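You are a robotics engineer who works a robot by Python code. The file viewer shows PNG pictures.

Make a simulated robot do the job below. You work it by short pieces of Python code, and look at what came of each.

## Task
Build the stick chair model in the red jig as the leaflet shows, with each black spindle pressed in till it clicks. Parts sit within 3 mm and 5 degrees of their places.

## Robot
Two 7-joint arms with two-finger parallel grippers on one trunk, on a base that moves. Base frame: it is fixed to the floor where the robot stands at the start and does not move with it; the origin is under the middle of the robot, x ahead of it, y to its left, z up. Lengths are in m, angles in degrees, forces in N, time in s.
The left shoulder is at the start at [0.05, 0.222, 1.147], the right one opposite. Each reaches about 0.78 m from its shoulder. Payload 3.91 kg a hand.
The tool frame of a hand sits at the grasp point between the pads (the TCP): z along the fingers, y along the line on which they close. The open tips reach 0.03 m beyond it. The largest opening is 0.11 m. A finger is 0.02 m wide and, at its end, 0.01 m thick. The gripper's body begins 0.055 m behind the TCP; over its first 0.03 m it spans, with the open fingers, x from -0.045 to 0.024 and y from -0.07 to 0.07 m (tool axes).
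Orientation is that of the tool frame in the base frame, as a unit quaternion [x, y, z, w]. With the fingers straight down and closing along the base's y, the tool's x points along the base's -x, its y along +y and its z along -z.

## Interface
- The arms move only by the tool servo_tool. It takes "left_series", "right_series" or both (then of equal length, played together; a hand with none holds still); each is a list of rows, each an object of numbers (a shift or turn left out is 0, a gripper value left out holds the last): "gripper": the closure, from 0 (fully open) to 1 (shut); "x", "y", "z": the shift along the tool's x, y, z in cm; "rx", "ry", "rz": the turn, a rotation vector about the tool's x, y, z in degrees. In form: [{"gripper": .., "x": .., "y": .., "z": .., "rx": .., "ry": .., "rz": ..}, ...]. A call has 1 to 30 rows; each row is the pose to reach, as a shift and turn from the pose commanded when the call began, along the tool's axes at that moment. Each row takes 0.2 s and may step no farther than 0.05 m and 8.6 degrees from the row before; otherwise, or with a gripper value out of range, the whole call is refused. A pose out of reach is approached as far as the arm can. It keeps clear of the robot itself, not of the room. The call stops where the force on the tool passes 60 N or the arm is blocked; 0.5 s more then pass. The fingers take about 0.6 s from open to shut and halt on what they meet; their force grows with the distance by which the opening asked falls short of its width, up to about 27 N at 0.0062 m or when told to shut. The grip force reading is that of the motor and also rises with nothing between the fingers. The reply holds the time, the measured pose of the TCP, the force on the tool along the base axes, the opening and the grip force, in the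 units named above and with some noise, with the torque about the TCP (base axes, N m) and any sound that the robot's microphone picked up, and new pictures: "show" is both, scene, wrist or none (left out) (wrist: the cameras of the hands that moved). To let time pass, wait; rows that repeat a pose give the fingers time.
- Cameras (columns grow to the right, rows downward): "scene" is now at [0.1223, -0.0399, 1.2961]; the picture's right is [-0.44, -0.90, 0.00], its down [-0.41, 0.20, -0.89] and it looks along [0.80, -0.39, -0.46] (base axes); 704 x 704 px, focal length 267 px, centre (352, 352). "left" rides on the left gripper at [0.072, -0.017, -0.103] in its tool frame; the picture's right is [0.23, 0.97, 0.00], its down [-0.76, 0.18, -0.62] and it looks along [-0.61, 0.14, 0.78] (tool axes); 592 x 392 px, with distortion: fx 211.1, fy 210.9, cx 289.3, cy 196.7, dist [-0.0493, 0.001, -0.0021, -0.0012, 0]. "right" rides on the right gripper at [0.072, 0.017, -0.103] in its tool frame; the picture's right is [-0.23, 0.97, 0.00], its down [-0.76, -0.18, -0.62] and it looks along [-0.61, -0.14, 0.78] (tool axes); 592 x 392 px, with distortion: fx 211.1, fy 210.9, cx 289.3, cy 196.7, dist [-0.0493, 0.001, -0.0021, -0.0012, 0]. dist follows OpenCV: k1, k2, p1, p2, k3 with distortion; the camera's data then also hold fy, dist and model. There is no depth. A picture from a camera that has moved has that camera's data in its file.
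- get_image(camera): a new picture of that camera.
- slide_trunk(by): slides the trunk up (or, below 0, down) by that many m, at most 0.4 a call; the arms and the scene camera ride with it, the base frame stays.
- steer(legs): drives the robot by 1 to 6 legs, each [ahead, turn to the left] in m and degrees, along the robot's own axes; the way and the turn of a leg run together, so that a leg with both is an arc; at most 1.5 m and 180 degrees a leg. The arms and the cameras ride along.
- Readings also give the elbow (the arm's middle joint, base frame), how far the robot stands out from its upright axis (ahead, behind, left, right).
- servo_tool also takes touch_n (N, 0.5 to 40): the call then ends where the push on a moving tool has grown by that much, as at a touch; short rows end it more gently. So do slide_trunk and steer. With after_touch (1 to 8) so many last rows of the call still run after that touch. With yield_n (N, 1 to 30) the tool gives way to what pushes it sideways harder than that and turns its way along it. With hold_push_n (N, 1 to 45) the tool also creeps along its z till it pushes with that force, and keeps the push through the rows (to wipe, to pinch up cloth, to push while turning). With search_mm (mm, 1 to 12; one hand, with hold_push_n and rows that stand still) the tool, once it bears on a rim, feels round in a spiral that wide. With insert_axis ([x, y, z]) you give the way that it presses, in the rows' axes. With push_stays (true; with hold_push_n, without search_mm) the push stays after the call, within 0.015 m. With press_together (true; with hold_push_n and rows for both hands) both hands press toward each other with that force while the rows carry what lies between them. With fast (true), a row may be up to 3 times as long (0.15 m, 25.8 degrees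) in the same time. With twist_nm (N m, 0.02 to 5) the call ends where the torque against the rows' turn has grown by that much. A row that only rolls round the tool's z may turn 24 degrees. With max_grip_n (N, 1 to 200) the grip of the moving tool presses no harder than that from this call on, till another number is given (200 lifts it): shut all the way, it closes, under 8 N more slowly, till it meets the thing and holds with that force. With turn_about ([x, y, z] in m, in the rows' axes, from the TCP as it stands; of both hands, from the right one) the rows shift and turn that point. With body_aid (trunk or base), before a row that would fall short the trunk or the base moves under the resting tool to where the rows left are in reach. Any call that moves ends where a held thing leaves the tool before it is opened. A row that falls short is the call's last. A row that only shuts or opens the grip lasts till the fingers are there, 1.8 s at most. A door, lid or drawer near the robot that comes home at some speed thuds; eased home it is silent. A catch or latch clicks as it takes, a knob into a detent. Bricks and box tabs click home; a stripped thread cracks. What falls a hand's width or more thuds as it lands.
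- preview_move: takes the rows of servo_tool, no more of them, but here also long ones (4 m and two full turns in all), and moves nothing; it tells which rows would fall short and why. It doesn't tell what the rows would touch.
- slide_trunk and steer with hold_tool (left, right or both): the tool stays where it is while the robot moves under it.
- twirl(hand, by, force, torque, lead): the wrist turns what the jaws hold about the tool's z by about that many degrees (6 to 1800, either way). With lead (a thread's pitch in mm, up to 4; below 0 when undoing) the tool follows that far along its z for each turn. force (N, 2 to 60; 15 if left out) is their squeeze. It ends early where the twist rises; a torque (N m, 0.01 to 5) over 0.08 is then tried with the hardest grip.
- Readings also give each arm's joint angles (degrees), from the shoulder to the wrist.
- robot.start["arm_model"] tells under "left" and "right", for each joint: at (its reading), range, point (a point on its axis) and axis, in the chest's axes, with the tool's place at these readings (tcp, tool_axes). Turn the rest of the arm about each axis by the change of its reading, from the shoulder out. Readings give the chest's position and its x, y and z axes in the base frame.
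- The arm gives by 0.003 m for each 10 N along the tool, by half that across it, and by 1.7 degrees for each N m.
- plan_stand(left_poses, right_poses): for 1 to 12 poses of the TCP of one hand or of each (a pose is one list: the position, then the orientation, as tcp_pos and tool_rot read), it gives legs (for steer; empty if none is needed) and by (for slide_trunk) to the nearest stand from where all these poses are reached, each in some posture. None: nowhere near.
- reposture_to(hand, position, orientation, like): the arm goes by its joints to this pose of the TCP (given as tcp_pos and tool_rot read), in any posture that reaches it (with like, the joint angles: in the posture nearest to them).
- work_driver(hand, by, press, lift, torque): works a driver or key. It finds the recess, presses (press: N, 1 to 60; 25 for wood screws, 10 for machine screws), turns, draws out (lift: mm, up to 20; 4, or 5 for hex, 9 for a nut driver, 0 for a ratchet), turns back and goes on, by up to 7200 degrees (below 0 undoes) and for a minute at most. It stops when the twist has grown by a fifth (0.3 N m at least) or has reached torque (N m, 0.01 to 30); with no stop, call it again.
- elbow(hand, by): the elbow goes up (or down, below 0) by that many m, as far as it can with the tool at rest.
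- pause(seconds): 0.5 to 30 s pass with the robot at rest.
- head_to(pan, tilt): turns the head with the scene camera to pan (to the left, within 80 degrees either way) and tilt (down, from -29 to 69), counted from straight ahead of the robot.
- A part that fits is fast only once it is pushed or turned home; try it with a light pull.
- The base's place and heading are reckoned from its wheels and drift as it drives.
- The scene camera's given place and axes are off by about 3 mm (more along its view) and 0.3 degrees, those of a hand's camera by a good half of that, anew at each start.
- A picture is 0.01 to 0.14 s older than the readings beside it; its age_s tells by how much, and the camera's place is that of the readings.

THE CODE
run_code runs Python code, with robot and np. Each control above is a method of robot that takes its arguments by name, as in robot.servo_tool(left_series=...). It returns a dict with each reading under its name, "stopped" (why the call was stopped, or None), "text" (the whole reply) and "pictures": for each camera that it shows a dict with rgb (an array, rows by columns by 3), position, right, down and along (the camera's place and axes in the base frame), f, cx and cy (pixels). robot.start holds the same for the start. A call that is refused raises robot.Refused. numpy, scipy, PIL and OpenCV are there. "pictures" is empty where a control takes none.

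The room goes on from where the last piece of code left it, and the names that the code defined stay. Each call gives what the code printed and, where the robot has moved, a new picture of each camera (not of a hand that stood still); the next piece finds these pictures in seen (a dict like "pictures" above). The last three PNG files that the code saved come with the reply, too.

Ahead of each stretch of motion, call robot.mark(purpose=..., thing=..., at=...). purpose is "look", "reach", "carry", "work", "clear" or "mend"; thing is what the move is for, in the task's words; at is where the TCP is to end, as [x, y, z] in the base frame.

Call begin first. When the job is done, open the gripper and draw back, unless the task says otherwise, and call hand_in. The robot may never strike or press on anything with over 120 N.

Request:
begin()

```text
The code runs in /workdir/runs/start0.
time_s: 0.0
left_tcp_pos: [0.4685, 0.0363, 1.1599]
left_tool_rot: [0.001, 1.0, 0.001, 0.0]
left_ft_force: [-0.5, -0.5, -0.2]
left_moment: [-0.01, 0.0, -0.01]
left_finger_gap: 0.1102
left_grip_force: 0.2
left_joint angles: [113.1, 12.8, -85.2, 70.6, -71.3, 106.3, -118.5]
left_elbow: [0.3209, 0.2706, 1.2654]
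right_tcp_pos: [0.2917, -0.3122, 1.1775]
right_tool_rot: [0.0, 1.0, 0.0, 0.001]
right_ft_force: [-0.3, -0.1, 0.1]
right_moment: [0.02, 0.03, -0.03]
right_finger_gap: 0.1099
right_grip_force: 0.1
right_joint angles: [5.2, 122.9, 24.4, 117.1, 133.0, -97.7, 36.0]
right_elbow: [0.0517, -0.4677, 1.316]
trunk travel left (down, up): [-0.389, 0.094]
robot x, y, heading: [0.0023, 0.0007, -0.2]
stands out: [0.514, 0.293, 0.333, 0.542]
chest position: [-0.0007, 0.0004, 1.1467]
chest axes: [[1.0, 0.0, 0.0], [0.0, 1.0, 0.0], [0.0, 0.0, 1.0]]
head pan, tilt: [-25.9, 27.3]
at 0 s; pictures: scene, right, left
```

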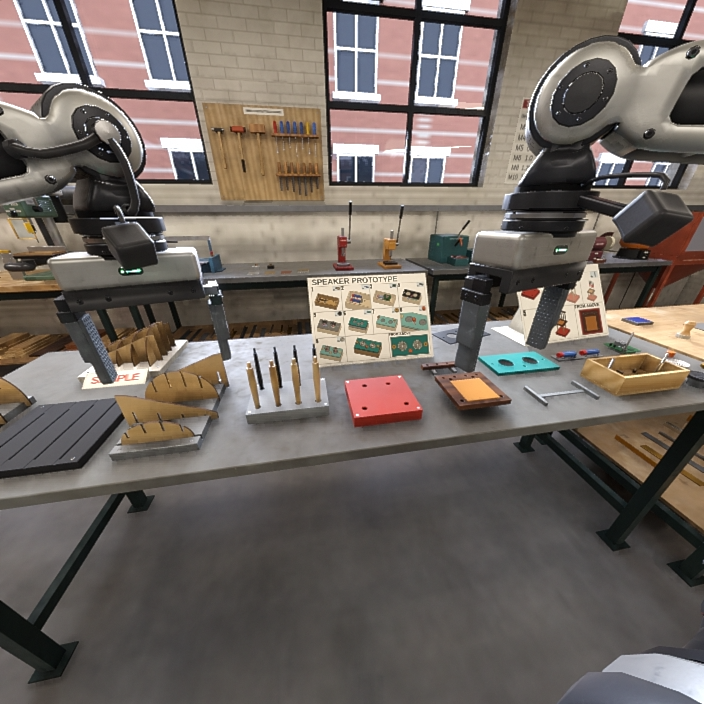

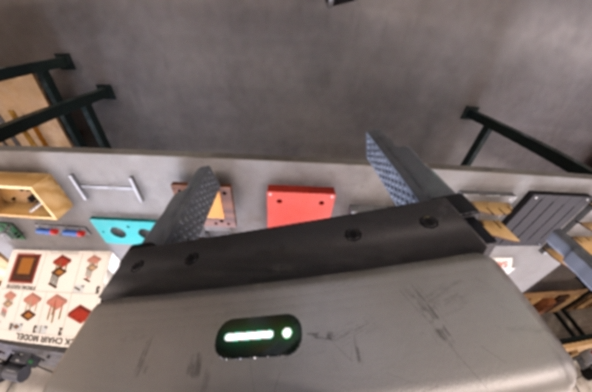

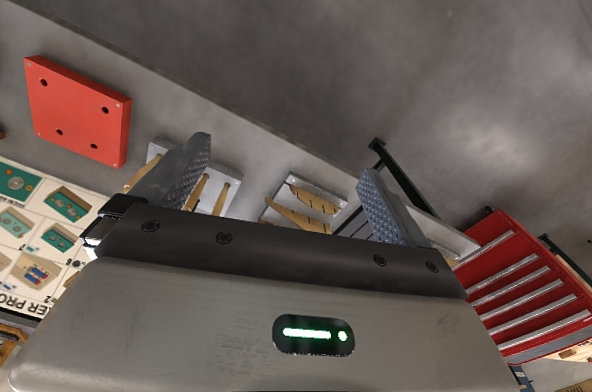

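```python
from PIL import Image
import cv2
print(robot.start.keys())
P=robot.start['pictures']
for k,v in P.items():
    print(k,{a:b for a,b in v.items() if a!='rgb'})
def crop(p,box,s,name):
    im=Image.fromarray(p['rgb'] if isinstance(p,dict) else p).crop(box)
    im=im.resize((int(im.width*s),int(im.height*s)),Image.BICUBIC); im.save(name)
crop(P['scene'],(230,320,540,450),4,'a.png')
crop(P['scene'],(480,240,704,420),5,'b.png')
crop(P['right']['rgb'][::-1,::-1].copy(),(440,20,592,240),5,'c.png')
print(robot.start['arm_model'])
```

```text
dict_keys(['stopped', 'text', 'time_s', 'left_tcp_pos', 'left_tool_rot', 'left_ft_force', 'left_moment', 'left_finger_gap', 'left_grip_force', 'left_joint angles', 'left_elbow', 'right_tcp_pos', 'right_tool_rot', 'right_ft_force', 'right_moment', 'right_finger_gap', 'right_grip_force', 'right_joint angles', 'right_elbow', 'trunk travel left (down, up)', 'robot x, y, heading', 'stands out', 'chest position', 'chest axes', 'head pan, tilt', 'pictures', 'arm_model'])
scene {'position': array([ 0.1223, -0.0399,  1.2961]), 'right': array([-0.4362, -0.8998,  0.    ]), 'down': array([-0.4129,  0.2002, -0.8885]), 'along': array([ 0.7995, -0.3876, -0.4589]), 'f': 267.0, 'cx': 352.0, 'cy': 352.0, 'age_s': 0.028}
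right {'position': array([ 0.219 , -0.2957,  1.2815]), 'right': array([ 2.258e-01,  9.742e-01, -8.000e-04]), 'down': array([ 0.7619, -0.1761,  0.6233]), 'along': array([ 0.6071, -0.1414, -0.782 ]), 'f': 211.1, 'cx': 289.3, 'cy': 196.7, 'fy': 210.9, 'dist': array([-0.0493,  0.001 , -0.0021, -0.0012,  0.    ]), 'model': 'radial', 'age_s': 0.044}
left {'position': array([0.3954, 0.0188, 1.2638]), 'right': array([-0.2287,  0.9735, -0.002 ]), 'down': array([0.7611, 0.18  , 0.6231]), 'along': array([ 0.6069,  0.141 , -0.7821]), 'f': 211.1, 'cx': 289.3, 'cy': 196.7, 'fy': 210.9, 'dist': array([-0.0493,  0.001 , -0.0021, -0.0012,  0.    ]), 'model': 'radial', 'age_s': 0.023}
{'left': {'at': [113.11, 12.81, -85.23, 70.65, -71.34, 106.3, -118.49], 'range': [[-66.0, 170.0], [-23.0, 147.0], [-147.0, 147.0], [2.0, 144.0], [-164.0, 164.0], [-115.0, 115.0], [-172.0, 172.0]], 'point': [[0.05, 0.1578, 0.0], [0.05, 0.2222, 0.0], [0.1301, 0.242, 0.0342], [0.3203, 0.2688, 0.1172], [0.3783, 0.2017, 0.1492], [0.4681, 0.0365, 0.2042], [0.468, 0.0365, 0.1492]], 'axis': [[0.0, -1.0, 0.0], [-0.3925, 0.0, 0.9198], [-0.8969, -0.2216, -0.3827], [0.4081, -0.081, -0.9093], [-0.4581, 0.8434, -0.2807], [0.8788, 0.4773, -0.0001], [0.0001, 0.0001, 1.0]], 'slides': [False, False, False, False, False, False, False], 'tcp': [0.468, 0.0365, 0.0142], 'tool_axes': [[-1.0, -0.0002, 0.0001], [-0.0002, 1.0, -0.0001], [-0.0001, -0.0001, -1.0]]}, 'right': {'at': [5.18, 122.87, 24.42, 117.14, 133.02, -97.72, 36.03], 'range': [[-66.0, 170.0], [-23.0, 147.0], [-147.0, 147.0], [2.0, 144.0], [-164.0, 164.0], [-115.0, 115.0], [-172.0, 172.0]], 'point': [[0.05, -0.1578, 0.0], [0.05, -0.2222, 0.0], [0.0456, -0.2972, 0.0483], [0.0529, -0.4677, 0.1694], [0.1339, -0.4269, 0.1953], [0.2909, -0.3128, 0.2216], [0.2909, -0.3128, 0.1666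]], 'axis': [[0.0, -1.0, 0.0], [-0.9959, 0.0, -0.0903], [-0.049, -0.8399, 0.5405], [-0.4807, 0.4942, 0.7244], [0.8015, 0.5827, 0.1344], [0.588, -0.8088, 0.0001], [0.0001, 0.0, -1.0]], 'slides': [False, False, False, False, False, False, False], 'tcp': [0.2909, -0.3128, 0.0316], 'tool_axes': [[-1.0, 0.0002, -0.0001], [0.0002, 1.0, 0.0], [0.0001, 0.0, -1.0]]}}
at 0 s; pictures: a.png, b.png, c.png
```

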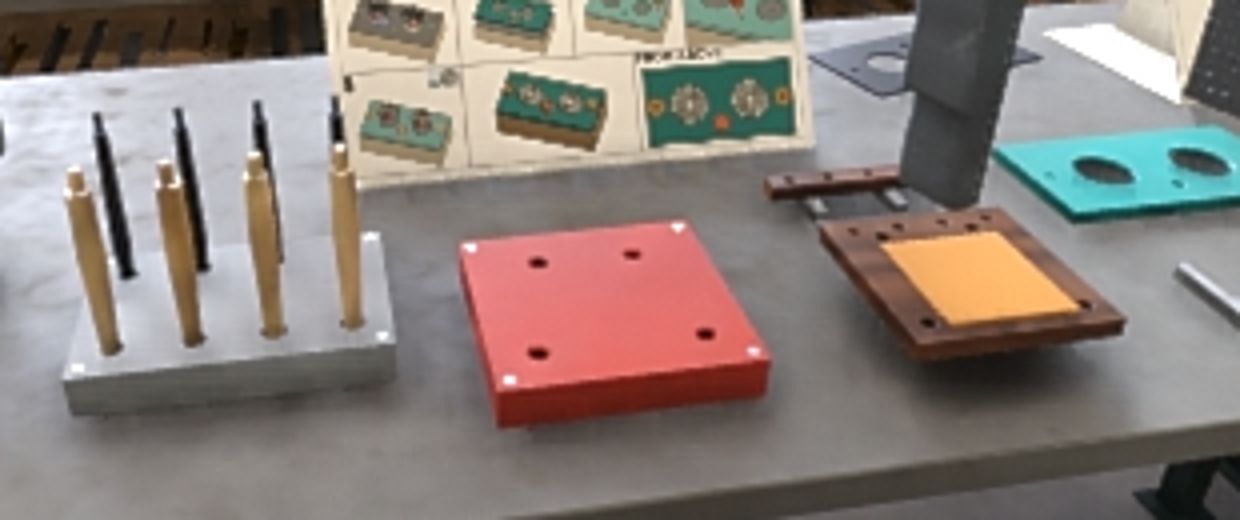

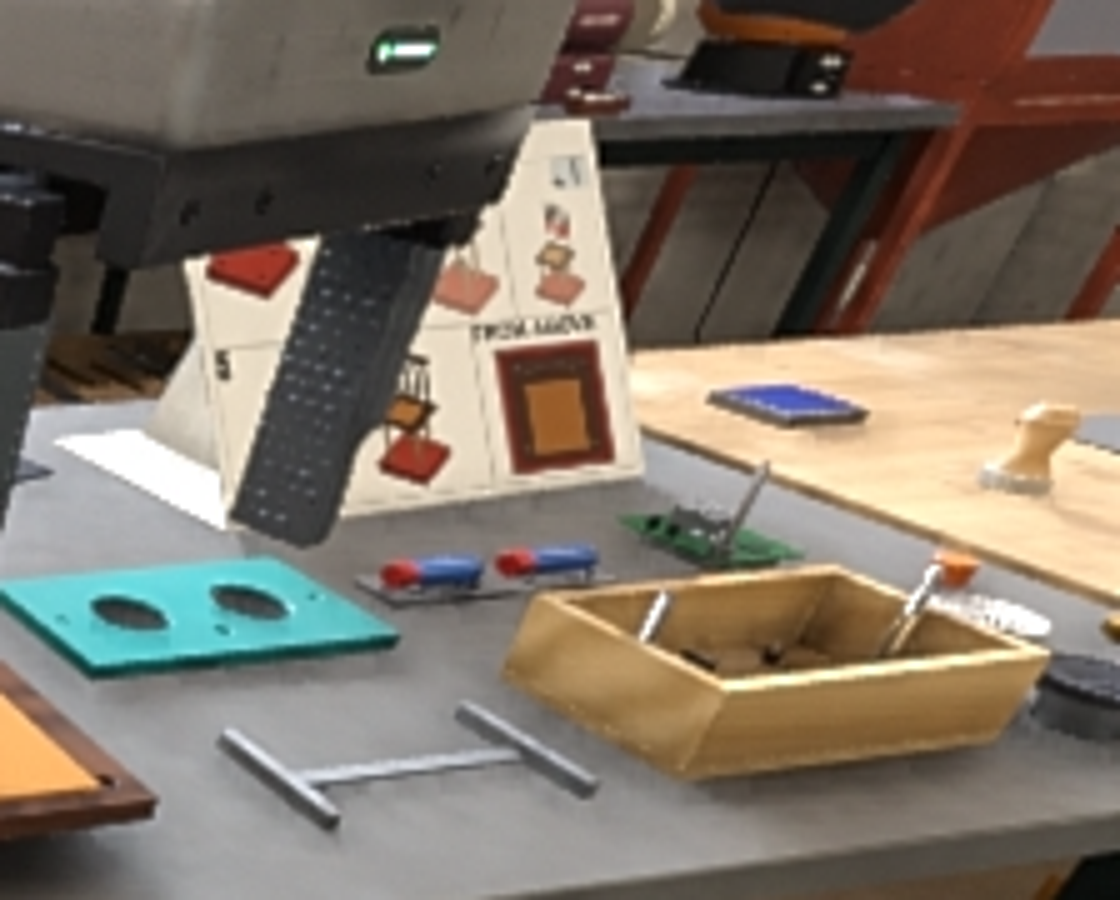

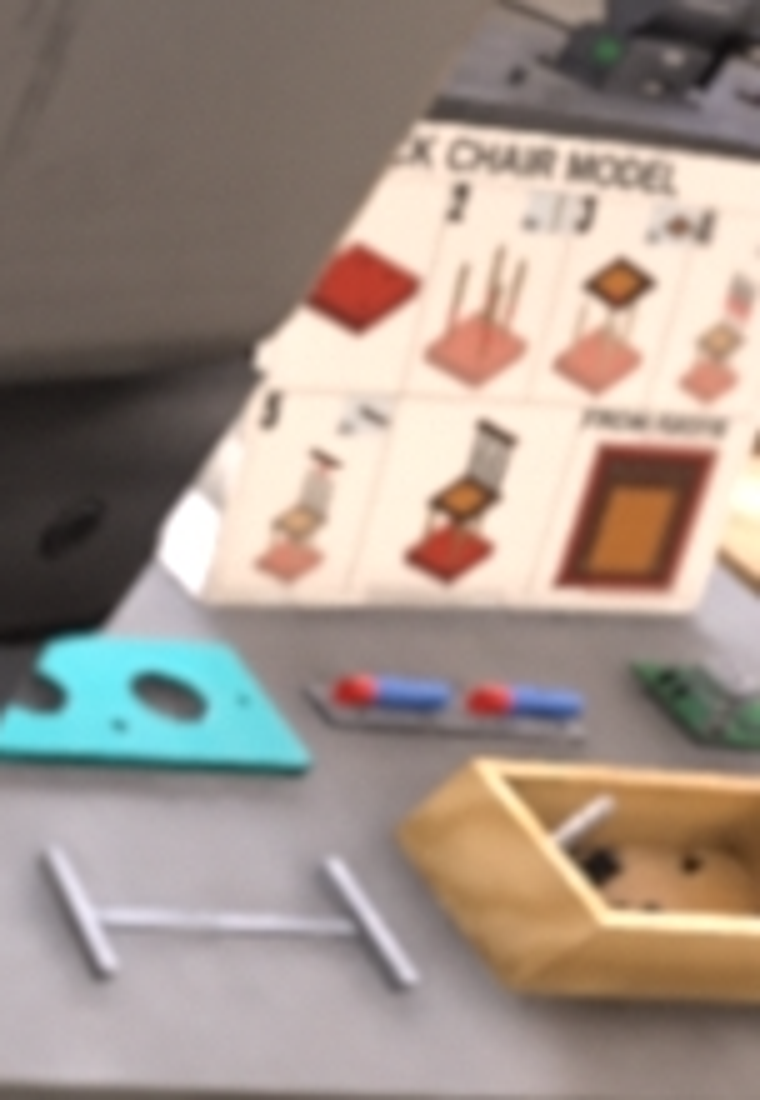

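```python
from scipy.spatial.transform import Rotation as Rot
def avg(cam,n=6):
    ps=[]
    for i in range(n):
        r=robot.get_image(camera=cam)
        p=r['pictures'][cam] if 'pictures' in r else r
        ps.append(p)
    q=dict(ps[0]); q['rgb']=np.clip(np.mean([p['rgb'].astype(float) for p in ps],0)+.5,0,255).astype(np.uint8)
    for k in ['position','right','down','along']:
        q[k]=np.mean([p[k] for p in ps],0)
    return q
def KD(p):
    K=np.array([[p['f'],0,p['cx']],[0,p.get('fy',p['f']),p['cy']],[0,0,1.]])
    D=np.array(p.get('dist',np.zeros(5)),float)
    return K,D
def RM(p): return np.array([p['right'],p['down'],p['along']],float)
def ray(p,uv):
    K,D=KD(p)
    n=cv2.undistortPointsIter(np.array([[uv]],float),K,D,None,None,(3,50,1e-10))[0,0]
    d=RM(p).T@np.array([n[0],n[1],1]); return np.array(p['position'],float),d/np.linalg.norm(d)
def proj(p,X):
    K,D=KD(p); X=np.atleast_2d(np.array(X,float))
    c=(X-p['position'])@RM(p).T
    return cv2.projectPoints(c,np.zeros(3),np.zeros(3),K,D)[0][:,0]
def onz(p,uv,z):
    o,d=ray(p,uv); return o+d*(z-o[2])/d[2]
def tri(obs):
    A=np.zeros((3,3));b=np.zeros(3)
    for p,uv in obs:
        o,d=ray(p,uv);M=np.eye(3)-np.outer(d,d);A+=M;b+=M@o
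    X=np.linalg.solve(A,b)
    return X,[np.round(proj(p,X)[0]-uv,1) for p,uv in obs]
def gcrop(p,box,s,name,pts=None,step=10):
    from PIL import ImageDraw
    im=Image.fromarray(p['rgb']).crop(box)
    im=im.resize((int(im.width*s),int(im.height*s)),Image.BICUBIC)
    d=ImageDraw.Draw(im)
    for u in range((box[0]//step+1)*step,box[2],step):
        x=(u-box[0]+.5)*s; d.line([(x,0),(x,8)],fill='yellow'); d.text((x-8,9),str(u),fill='yellow')
    for v in range((box[1]//step+1)*step,box[3],step):
        y=(v-box[1]+.5)*s; d.line([(0,y),(8,y)],fill='yellow'); d.text((10,y-5),str(v),fill='yellow')
    if pts is not None:
        for u,v in pts:
            x=(u-box[0]+.5)*s;y=(v-box[1]+.5)*s
            d.line([(x-4,y),(x+4,y)],fill='cyan');d.line([(x,y-4),(x,y+4)],fill='cyan')
    im.save(name)
np.set_printoptions(precision=4,suppress=True,linewidth=160)
S0=avg('scene');L0=avg('left');R0=avg('right')
print(robot.get_image(camera='scene').keys())
gcrop(S0,(335,350,525,440),6,'a.png')
gcrop(L0,(0,40,260,230),4,'b.png',step=20)
gcrop(R0,(160,160,370,250),5,'c.png')
```

```text
dict_keys(['stopped', 'text', 'taken', 'pictures'])
at 0 s; pictures: a.png, b.png, c.png
```

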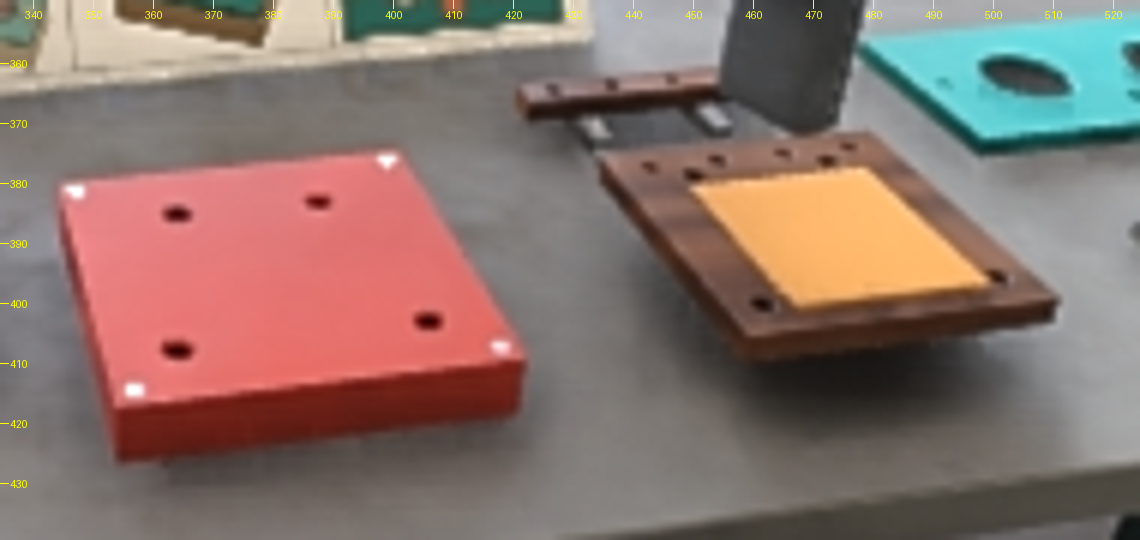

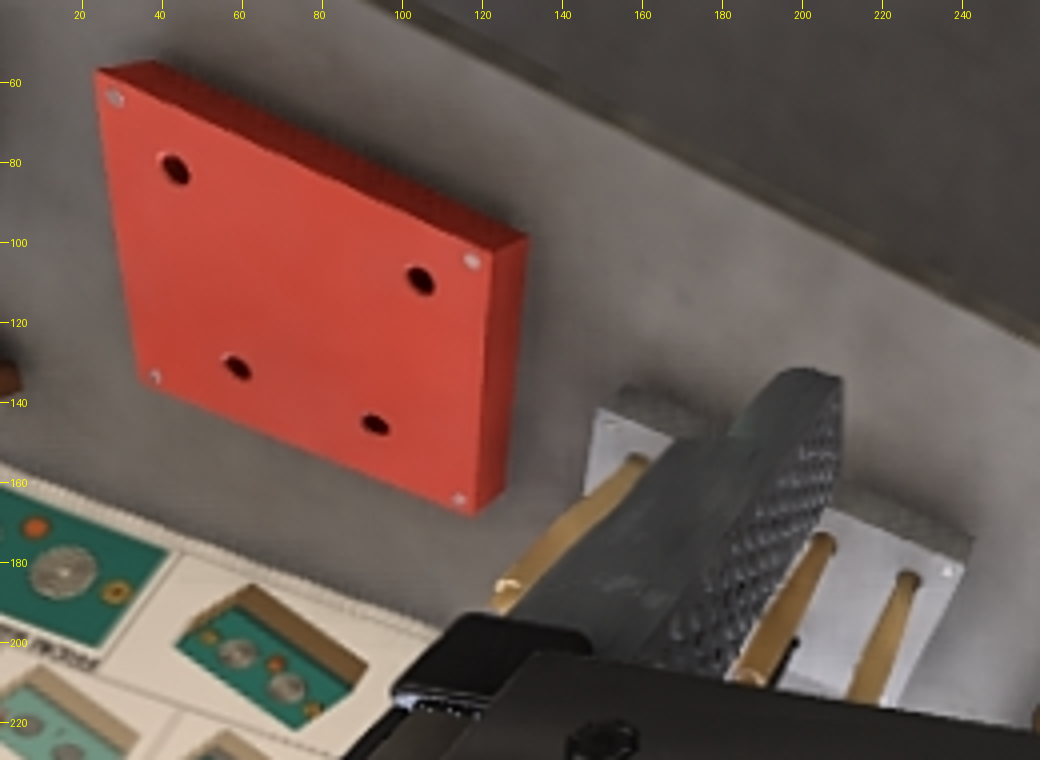

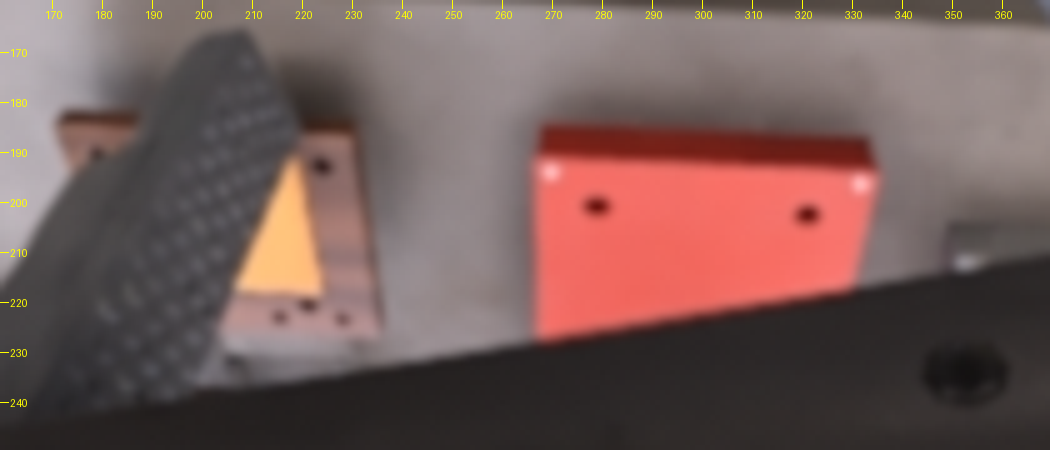

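```python
def blob(p,uv,r=4,dark=True,ch=None):
    g=p['rgb'].astype(float); g=g.mean(2) if ch is None else g[:,:,ch]
    if not dark: g=-g
    u,v=uv
    for it in range(4):
        ui,vi=int(round(u)),int(round(v))
        R=int(np.ceil(r))+1
        w=g[vi-R:vi+R+1,ui-R:ui+R+1]
        yy,xx=np.mgrid[vi-R:vi+R+1,ui-R:ui+R+1]
        dd=np.hypot(xx-u,yy-v)
        bg=np.median(w[(dd>r-1)&(dd<=r+.5)])
        m=w[dd<=r].min()
        a=np.clip((bg-w)/(bg-m)-.2,0,.6)*(dd<=r)
        u=(a*xx).sum()/a.sum();v=(a*yy).sum()/a.sum()
    return np.array([u,v])
js={'FL':(364,407.6),'FR':(405.7,402.8),'BL':(364,385),'BR':(387.5,383)}
jl={'FL':(104.6,109.6),'FR':(43.4,82),'BL':(93,145.5),'BR':(59,131.3)}
jr={'FL':(321,202.3),'FR':(279,200.7)}
J={}
for k in js:
    obs=[(S0,blob(S0,js[k],5,ch=0)),(L0,blob(L0,jl[k],6,ch=0))]
    if k in jr: obs.append((R0,blob(R0,jr[k],5,ch=0)))
    J[k],e=tri(obs);print(k,J[k],e)
for a,b in [('FL','FR'),('BL','BR'),('FL','BL'),('FR','BR')]: print(a,b,np.linalg.norm(J[a]-J[b]),np.degrees(np.arctan2(*(J[a]-J[b])[1::-1])))
print('jig corners',tri([(S0,(353,416.8)),(L0,(122,102.5)),(R0,(335.3,193.4))]),tri([(S0,(354,426.5)),(L0,(131.5,98.5)),(R0,(333.3,187.2))]))
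print(tri([(S0,(422.3,409)),(L0,(23.5,57)),(R0,(266,190.5))]))
print('seat hole',tri([(S0,blob(S0,(461.5,400),3)),(R0,blob(R0,(224,192.6),4))]),tri([(S0,(450,378.5)),(R0,(221.3,220.5))]))
gcrop(S0,(235,335,345,435),9,'a.png')
gcrop(S0,(495,255,615,350),9,'b.png')
crop(R0['rgb'][::-1,::-1].copy(),(470,35,592,150),9,'c.png')
```

```text
FL [ 0.5806 -0.2954  0.8667] [array([-0. ,  0.9]), array([-0.6, -0.1]), array([0.1, 0.7])]
FR [ 0.5506 -0.3999  0.8666] [array([-0. ,  1.1]), array([-1. , -0.1]), array([0.1, 0.8])]
BL [ 0.664  -0.3392  0.8711] [array([-0.2,  0.5]), array([-0.8,  0.3])]
BR [ 0.6472 -0.4061  0.8684] [array([-0.2,  0.4]), array([-0.7,  0.3])]
FL FR 0.10876120801637536 73.97464238534157
BL BR 0.06901828349424045 75.96038875700802
FL BL 0.09427667463911102 152.259530502619
FR BR 0.09685737695673517 176.32864629881783
jig corners (array([ 0.5588, -0.256 ,  0.8694]), [array([0.7, 1.3]), array([-0.1, -0. ]), array([0.6, 1.3])]) (array([ 0.5595, -0.2572,  0.8394]), [array([-0. ,  0.9]), array([-0.6, -0.1]), array([0.2, 0.7])])
(array([ 0.513 , -0.4224,  0.8663]), [array([0.2, 1.4]), array([-1.1, -0.2]), array([0.3, 1.1])])
seat hole (array([ 0.4802, -0.5149,  0.8876]), [array([0.5, 0.5]), array([0.4, 0.6])]) (array([ 0.5655, -0.5598,  0.888 ]), [array([0.6, 0.6]), array([0.4, 0.8])])
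at 0 s; pictures: a.png, b.png, c.png
```

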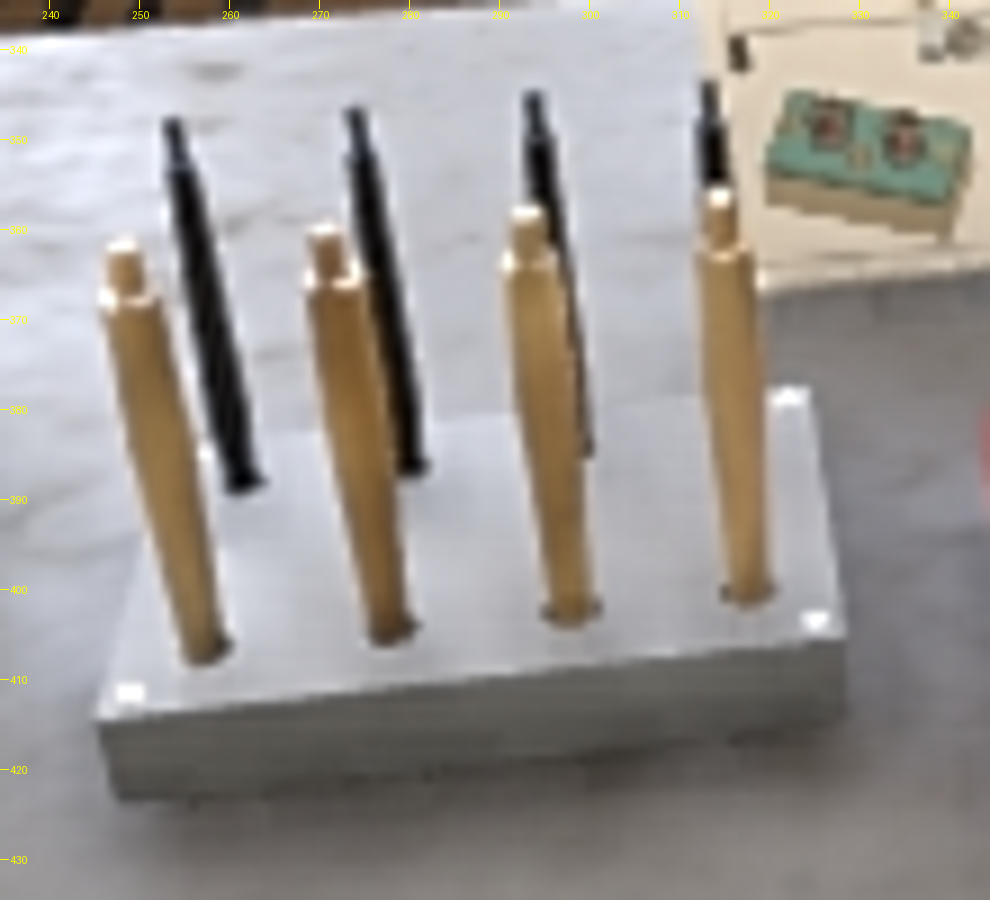

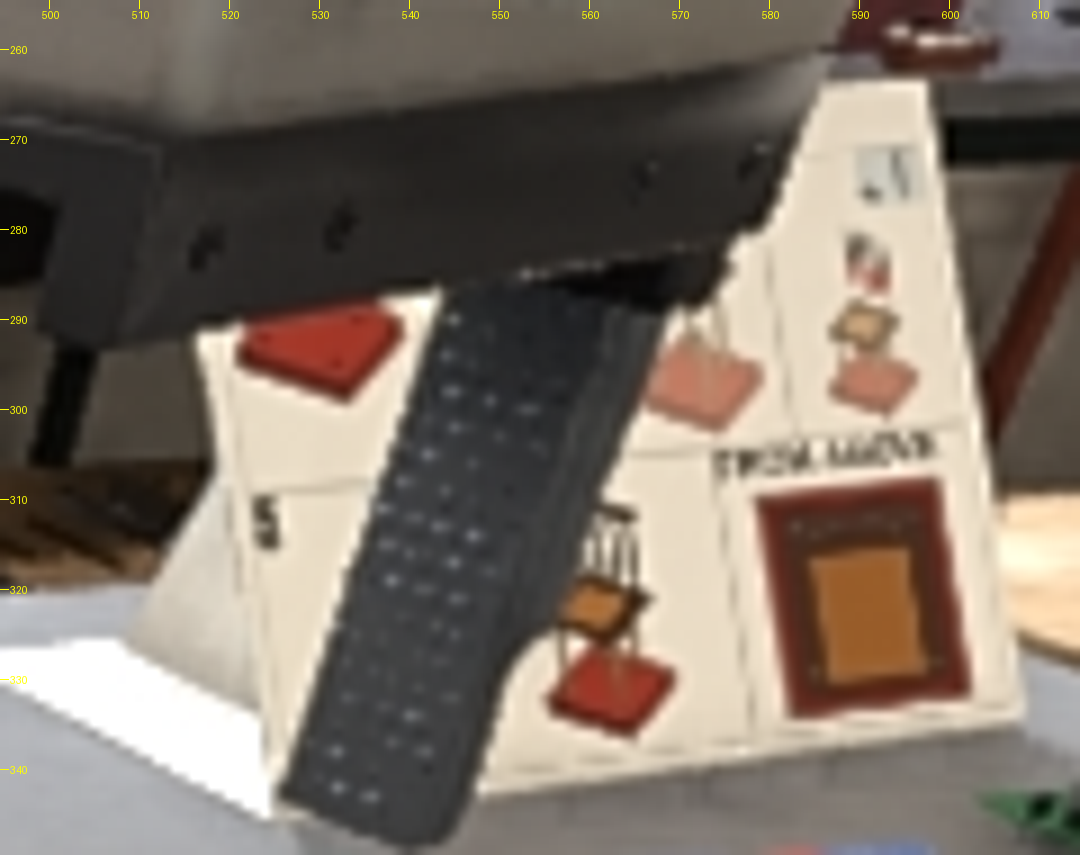

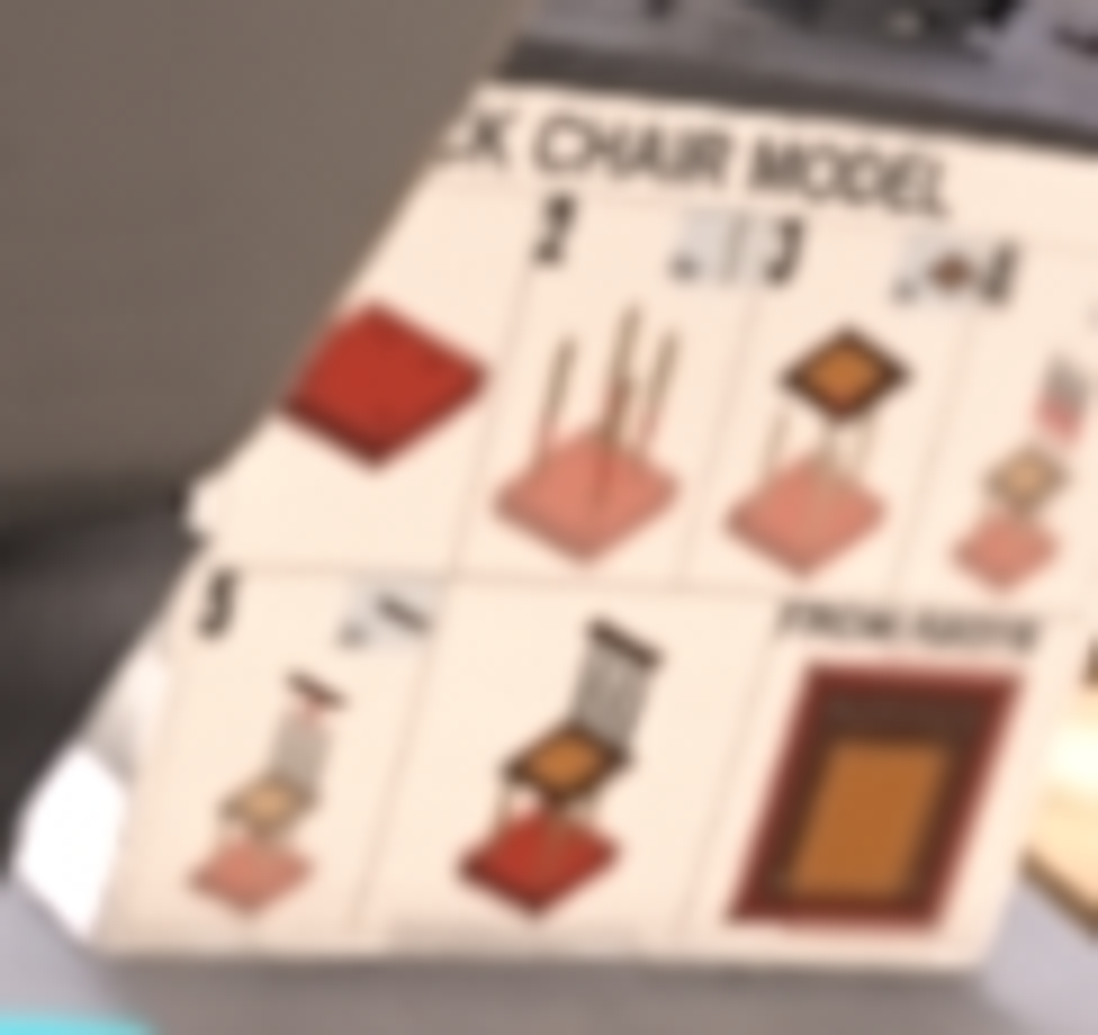

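```python
th=np.radians(-15.5)
def T(X): 
    X=np.array(X); return np.array([X[0]*np.cos(th)+X[1]*np.sin(th),-X[0]*np.sin(th)+X[1]*np.cos(th),X[2]])
zt=0.838
print('jig',{k:T(v) for k,v in J.items()})
print('edge',[T(onz(S0,uv,zt+.002)) for uv in [(430,438.5),(524,426.5),(100,485)]])
print('leg feet',[T(onz(S0,uv,0.870)) for uv in [(257.2,406.5),(278,404.3),(298,402.3),(317.6,400.3)]])
print('sp feet',[T(onz(S0,uv,0.870)) for uv in [(261.3,388),(279.7,386.3)]])
def height(p,foot,uv):
    o,d=ray(p,uv); t=np.dot(foot[:2]-o[:2],d[:2])/np.dot(d[:2],d[:2]); X=o+t*d; return X[2],np.linalg.norm(X[:2]-foot[:2])
for f,t,s in [((257.2,406.5),(248,361.8),(249,367.5)),((317.6,400.3),(314.4,356.4),(314.8,362))]:
    F=onz(S0,f,0.87);print('leg top',height(S0,F,t),height(S0,F,s))
F=onz(S0,(261.3,388),0.87);print('sp',height(S0,F,(253.4,347.5)),height(S0,F,(254.3,353)))
print('rack h',height(S0,onz(S0,(245,414.5),0.87),(247.4,423.6)))
print('seat',[T(onz(S0,uv,0.889)) for uv in [(459,405.7),(511.3,399),(479,371.3),(434,375.7)]])
print('seat holes',[T(onz(S0,uv,0.889)) for uv in [(461.5,400),(500.5,395.5),(450,378.5),(472.3,376.2),(442.8,377),(453.8,376),(465,375),(475.8,373.8)]])
print('seat th',height(S0,onz(S0,(511.3,399),0.889),(510,403)))
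print('rail',[T(onz(S0,uv,0.865)) for uv in [(426.6,364.3),(436.4,363.4),(446.3,362.5)]])
print('leaflets',[T(onz(S0,uv,zt)) for uv in [(318,366),(433,356),(525,345),(608,334)]])
gcrop(S0,(0,380,704,704),1.7,'a.png',step=50)
gcrop(S0,(300,268,440,372),8,'b.png')
```

```text
jig {'FL': array([ 0.6384, -0.1295,  0.8667]), 'FR': array([ 0.6374, -0.2382,  0.8666]), 'BL': array([ 0.7305, -0.1494,  0.8711]), 'BR': array([ 0.7322, -0.2184,  0.8684])}
edge [array([ 0.5409, -0.2626,  0.84  ]), array([ 0.5365, -0.5029,  0.84  ]), array([0.5428, 0.4039, 0.84  ])]
leg feet [array([0.6914, 0.1315, 0.87  ]), array([0.6909, 0.081 , 0.87  ]), array([0.69  , 0.0314, 0.87  ]), array([ 0.6893, -0.0183,  0.87  ])]
sp feet [array([0.7722, 0.1308, 0.87  ]), array([0.7715, 0.0813, 0.87  ])]
leg top (np.float64(0.9978404452554952), np.float64(7.514772084326083e-05)) (np.float64(0.9828951159551274), np.float64(0.00042958007364696276))
leg top (np.float64(0.9983443383712278), np.float64(5.4020802414824345e-05)) (np.float64(0.9832107302834252), np.float64(2.8370646123887898e-05))
sp (np.float64(0.994735801494024), np.float64(0.0006157164219014964)) (np.float64(0.9790324745158367), np.float64(0.0009483653707062094))
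rack h (np.float64(0.8413179061679672), np.float64(0.0005593503908136113))
seat [array([ 0.5826, -0.3489,  0.889 ]), array([ 0.5832, -0.4902,  0.889 ]), array([ 0.7167, -0.4896,  0.889 ]), array([ 0.718 , -0.3499,  0.889 ])]
seat holes [array([ 0.6017, -0.3667,  0.889 ]), array([ 0.6009, -0.4734,  0.889 ]), array([ 0.6964, -0.3873,  0.889 ]), array([ 0.6961, -0.4552,  0.889 ]), array([ 0.7072, -0.3712,  0.889 ]), array([ 0.7064, -0.4043,  0.889 ]), array([ 0.7056, -0.4384,  0.889 ]), array([ 0.7059, -0.4724,  0.889 ])]
seat th (np.float64(0.8766752559752018), np.float64(0.00011195839886785689))
rail [array([ 0.8211, -0.3774,  0.865 ]), array([ 0.8208, -0.4112,  0.865 ]), array([ 0.8205, -0.4457,  0.865 ])]
leaflets [array([ 0.9199, -0.0332,  0.838 ]), array([ 0.9169, -0.4491,  0.838 ]), array([ 0.9375, -0.8464,  0.838 ]), array([ 0.9689, -1.2785,  0.838 ])]
at 0 s; pictures: a.png, b.png
```

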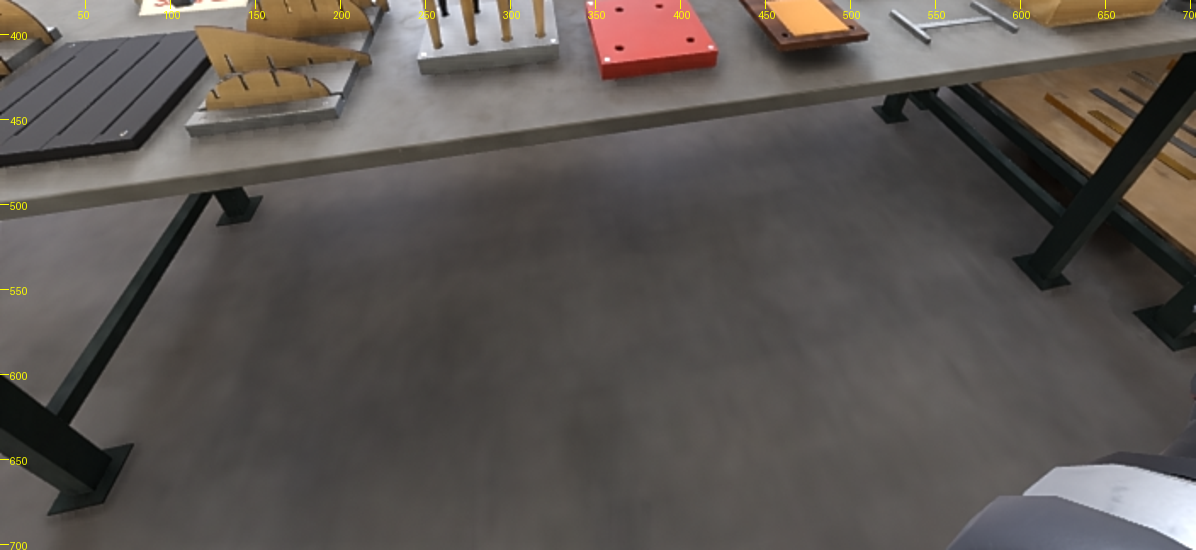

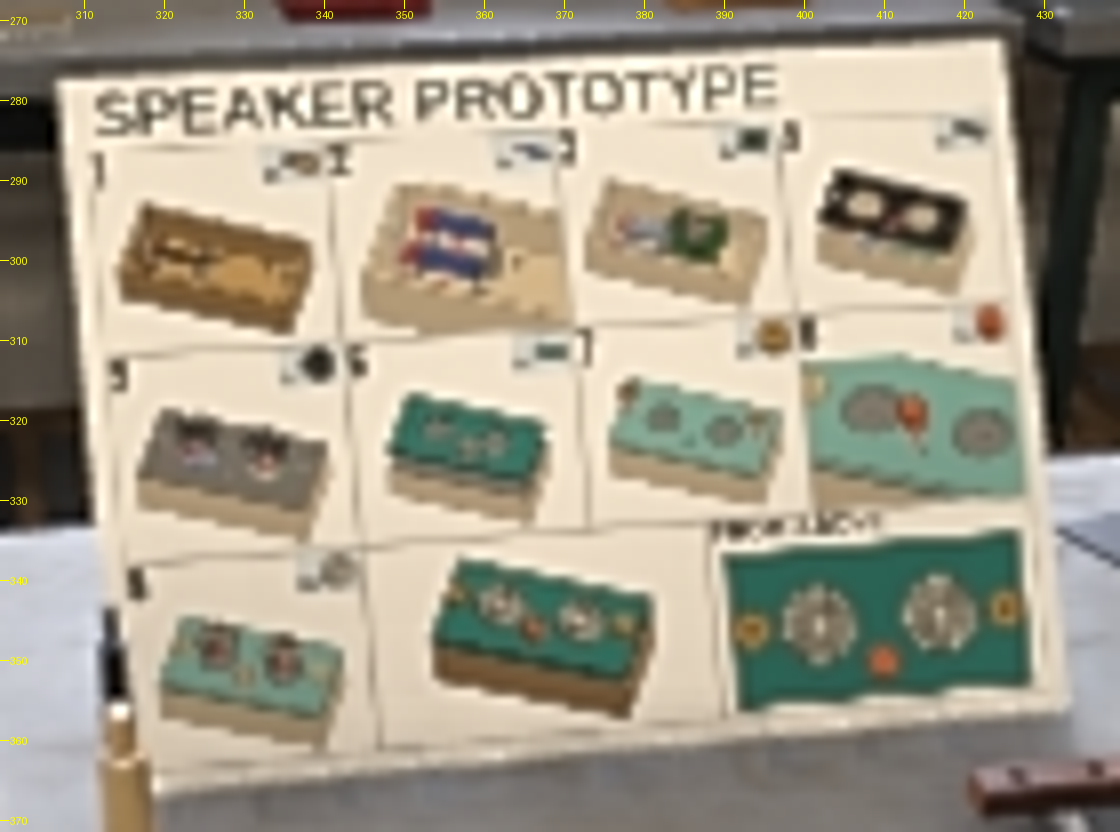

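```python
ST=dict(robot.start)
def cur(h,st=None):
    st=st or ST
    return np.array(st[h+'_tcp_pos'],float),Rot.from_quat(st[h+'_tool_rot'])
def row(p0,r0,p,r,g=None):
    d=r0.inv().apply(np.array(p)-p0)*100; w=(r0.inv()*r).as_rotvec(degrees=True)
    o=dict(x=d[0],y=d[1],z=d[2],rx=w[0],ry=w[1],rz=w[2]); o={k:float(v) for k,v in o.items()}
    if g is not None:o['gripper']=float(g)
    return o
def axes(x,z):
    x=np.array(x,float);z=np.array(z,float);z/=np.linalg.norm(z);x-=z*(x@z);x/=np.linalg.norm(x)
    return Rot.from_matrix(np.array([x,np.cross(z,x),z]).T)
def Rz(a): return Rot.from_euler('z',a,degrees=True)
AM=robot.start['arm_model']
def fk(h,q,full=False):
    m=AM[h];R=np.eye(3);t=np.zeros(3);pts=[]
    for i in range(7):
        a=np.array(m['axis'][i]);a/=np.linalg.norm(a);p=np.array(m['point'][i])
        pts.append(R@p+t)
        Ri=Rot.from_rotvec(a*np.radians(q[i]-m['at'][i])).as_matrix()
        t=R@(p-Ri@p)+t;R=R@Ri
    P=R@np.array(m['tcp'])+t; O=R@np.array(m['tool_axes']).T
    return (P,O,pts) if full else (P,O)
def prev(h,poses):
    p0,r0=cur(h)
    try:
        r=robot.preview_move(**{h+'_series':[row(p0,r0,p,rr) for p,rr in poses]})
        return r['text']
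    except robot.Refused as e: return 'REFUSED '+str(e)
for u0,v0 in [(0.23,-0.22)]:
    o=np.array([u0,v0,0])
    for nm,xx in [('cam left',[0,1,0]),('cam right',[0,-1,0])]:
        Rh=axes(xx,[1,0,0])
        print(u0,v0,nm,prev('right',[(np.array([.55,-.42,1.0])-o,Rh),(np.array([.53,-.42,.883])-o,Rh),(np.array([.585,-.42,.883])-o,Rh),(np.array([.585,-.42,1.03])-o,Rh),(np.array([.622,-.184,1.03])-o,Rh),(np.array([.622,-.184,.99])-o,Rh)]))
        Rd=axes(xx,[0,0,-1])
        print(' rail',prev('right',[(np.array([.8,-.428,1.0])-o,Rd),(np.array([.82,-.428,.88])-o,Rd),(np.array([.78,-.4,1.15])-o,Rd),(np.array([.742,-.184,1.15])-o,Rd)]))
        print(' left',prev('left',[(np.array(p)-o,Rd) for p in [[.69,.13,1.05],[.69,.13,.97],[.732,-.218,1.05],[.732,-.218,.97],[.638,-.238,.97],[.772,.13,.97],[.742,-.235,1.13]]]))
```

```text
0.23 -0.22 cam left right hand would fall short: row 1, 2, 3, 4, 5, 6 (row 1: joint 4 at its end (1 is at the shoulder); short by 0.132 m and 75.0 degrees; another posture of the arm reaches the last pose; with body_aid the robot looks for a place from which the rows are in reach)
 rail right hand would fall short: row 1, 2, 3, 4 (row 1: joint 1, 2 at its end (1 is at the shoulder); short by 0.04 m and 10.0 degrees; no clear posture reaches the last pose from here; it does with the base 0.2 m ahead and 0.0 to the left; it does with the tool turned by [30.0, 0.0, 0.0] degrees about the base axes; with body_aid the robot looks for a place from which the rows are in reach)
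 left left hand would fall short: row 1, 2, 3, 4, 5, 6, 7 (row 1: joint 6, 7 at its end (1 is at the shoulder); short by 0.16 m and 44.0 degrees; another posture of the arm reaches the last pose; with body_aid the robot looks for a place from which the rows are in reach)
0.23 -0.22 cam right right hand would fall short: row 1, 2, 3, 4, 5, 6 (row 1: joint 4 at its end (1 is at the shoulder); short by 0.146 m and 82.0 degrees; another posture of the arm reaches the last pose; with body_aid the robot looks for a place from which the rows are in reach)
 rail right hand would fall short: row 1, 2, 3, 4 (row 1: joint 1, 2 at its end (1 is at the shoulder); short by 0.04 m and 10.0 degrees; no clear posture reaches the last pose from here; it does with the base 0.2 m ahead and 0.0 to the left; it does with the tool turned by [30.0, 0.0, 0.0] degrees about the base axes; with body_aid the robot looks for a place from which the rows are in reach)
 left every row is in reach
at 0 s; pictures: scene
```

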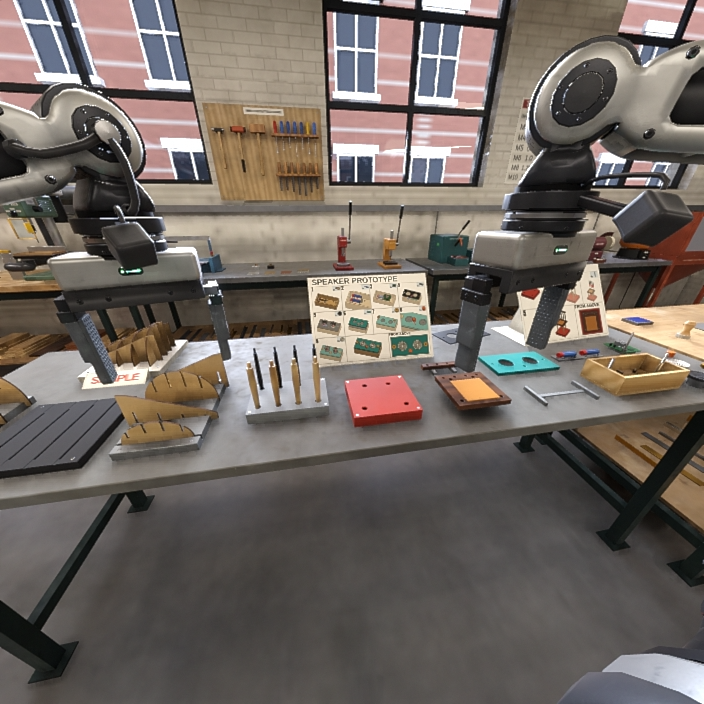

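```python
from scipy.optimize import least_squares
def ik(h,P,R,q0,w=1e-3):
    rg=np.array(AM[h]['range'],float);q0=np.clip(q0,rg[:,0]+1.1,rg[:,1]-1.1)
    def f(q):
        p,O=fk(h,q)
        return np.r_[(p-P)*100,Rot.from_matrix(O@R.as_matrix().T).as_rotvec()*20,w*(q-q0)]
    s=least_squares(f,q0,bounds=(rg[:,0]+1,rg[:,1]-1),max_nfev=60)
    return s.x,np.linalg.norm(s.fun[:6])
def iks(h,P,R,n=16):
    rg=np.array(AM[h]['range'],float);out=[];rs=np.random.RandomState(0)
    for i in range(n):
        q,e=ik(h,P,R,rg[:,0]+rs.rand(7)*(rg[:,1]-rg[:,0]))
        if e<.05: out.append(q)
    return out
def pose(p,r): return [float(a) for a in list(p)+list(r.as_quat())]
for u0,v0 in [(0.2,-0.2),(0.23,-0.2),(0.26,-0.2),(0.26,-0.15),(0.29,-0.15)]:
    o=np.array([u0,v0,0])
    for nm,xx in [('cam left',[0,1,0]),('cam right',[0,-1,0])]:
        Rh=axes(xx,[1,0,0]);Rd=axes(xx,[0,0,-1]);RL=axes([0,-1,0],[0,0,-1])
        r=robot.plan_stand(right_poses=[pose(np.array(p)-o,Rh) for p in [[.54,-.42,.883],[.585,-.42,.883],[.585,-.42,1.03],[.622,-.184,1.03],[.622,-.184,.99]]])
        r2=robot.plan_stand(right_poses=[pose(np.array(p)-o,Rd) for p in [[.82,-.428,.88],[.742,-.184,1.15]]])
        print(u0,v0,nm,'| seat',r['text'][:150],'| rail',r2['text'][:150])
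    r=robot.plan_stand(left_poses=[pose(np.array(p)-o,RL) for p in [[.69,.13,.97],[.732,-.218,.97],[.772,.13,.97],[.742,-.235,1.13]]]);print('  left',r['text'][:150])
```

```text
0.2 -0.2 cam left | seat legs: [[0.0, -15.0]]
by: 0.0 | rail legs: [[0.0, 26.6], [0.1677, 0.0], [0.0, -26.6]]
by: 0.0
0.2 -0.2 cam right | seat legs: [[-0.075, 0.0]]
by: 0.0 | rail legs: [[0.0, 26.6], [0.1677, 0.0], [0.0, -26.6]]
by: 0.0
  left legs: [[0.15, 0.0]]
by: 0.0
0.23 -0.2 cam left | seat legs: [[0.0, -63.4], [-0.1677, 0.0], [0.0, 63.4]]
by: 0.0 | rail legs: [[0.0, 26.6], [0.1677, 0.0], [0.0, -26.6]]
by: 0.0
0.23 -0.2 cam right | seat legs: [[-0.075, 0.0]]
by: 0.0 | rail legs: [[0.0, 26.6], [0.1677, 0.0], [0.0, -26.6]]
by: 0.0
  left legs: [[0.0, -45.0], [0.1061, 0.0], [0.0, 45.0]]
by: 0.0
0.26 -0.2 cam left | seat legs: [[0.0, -63.4], [-0.1677, 0.0], [0.0, 63.4]]
by: 0.0 | rail legs: [[0.0, 45.0], [0.1061, 0.0], [0.0, -45.0]]
by: 0.0
0.26 -0.2 cam right | seat legs: [[-0.15, 0.0]]
by: 0.0 | rail legs: [[0.0, 45.0], [0.1061, 0.0], [0.0, -45.0]]
by: 0.0
  left legs: [[0.075, 0.0]]
by: 0.0
0.26 -0.15 cam left | seat legs: [[0.0, -45.0], [-0.1061, 0.0], [0.0, 45.0]]
by: 0.0 | rail legs: [[0.075, 0.0]]
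by: 0.0
0.26 -0.15 cam right | seat legs: [[0.0, -45.0], [-0.1061, 0.0], [0.0, 45.0]]
by: 0.0 | rail legs: [[0.075, 0.0]]
by: 0.0
  left legs: [[0.0, -45.0], [0.1061, 0.0], [0.0, 45.0]]
by: 0.0
0.29 -0.15 cam left | seat legs: [[0.0, -26.6], [-0.1677, 0.0], [0.0, 26.6]]
by: 0.0 | rail legs: [[0.075, 0.0]]
by: 0.0
0.29 -0.15 cam right | seat legs: [[-0.15, 0.0]]
by: 0.0 | rail legs: [[0.075, 0.0]]
by: 0.0
  left legs: [[0.0, -45.0], [0.1061, 0.0], [0.0, 45.0]]
by: 0.0
at 0 s; pictures: scene
```

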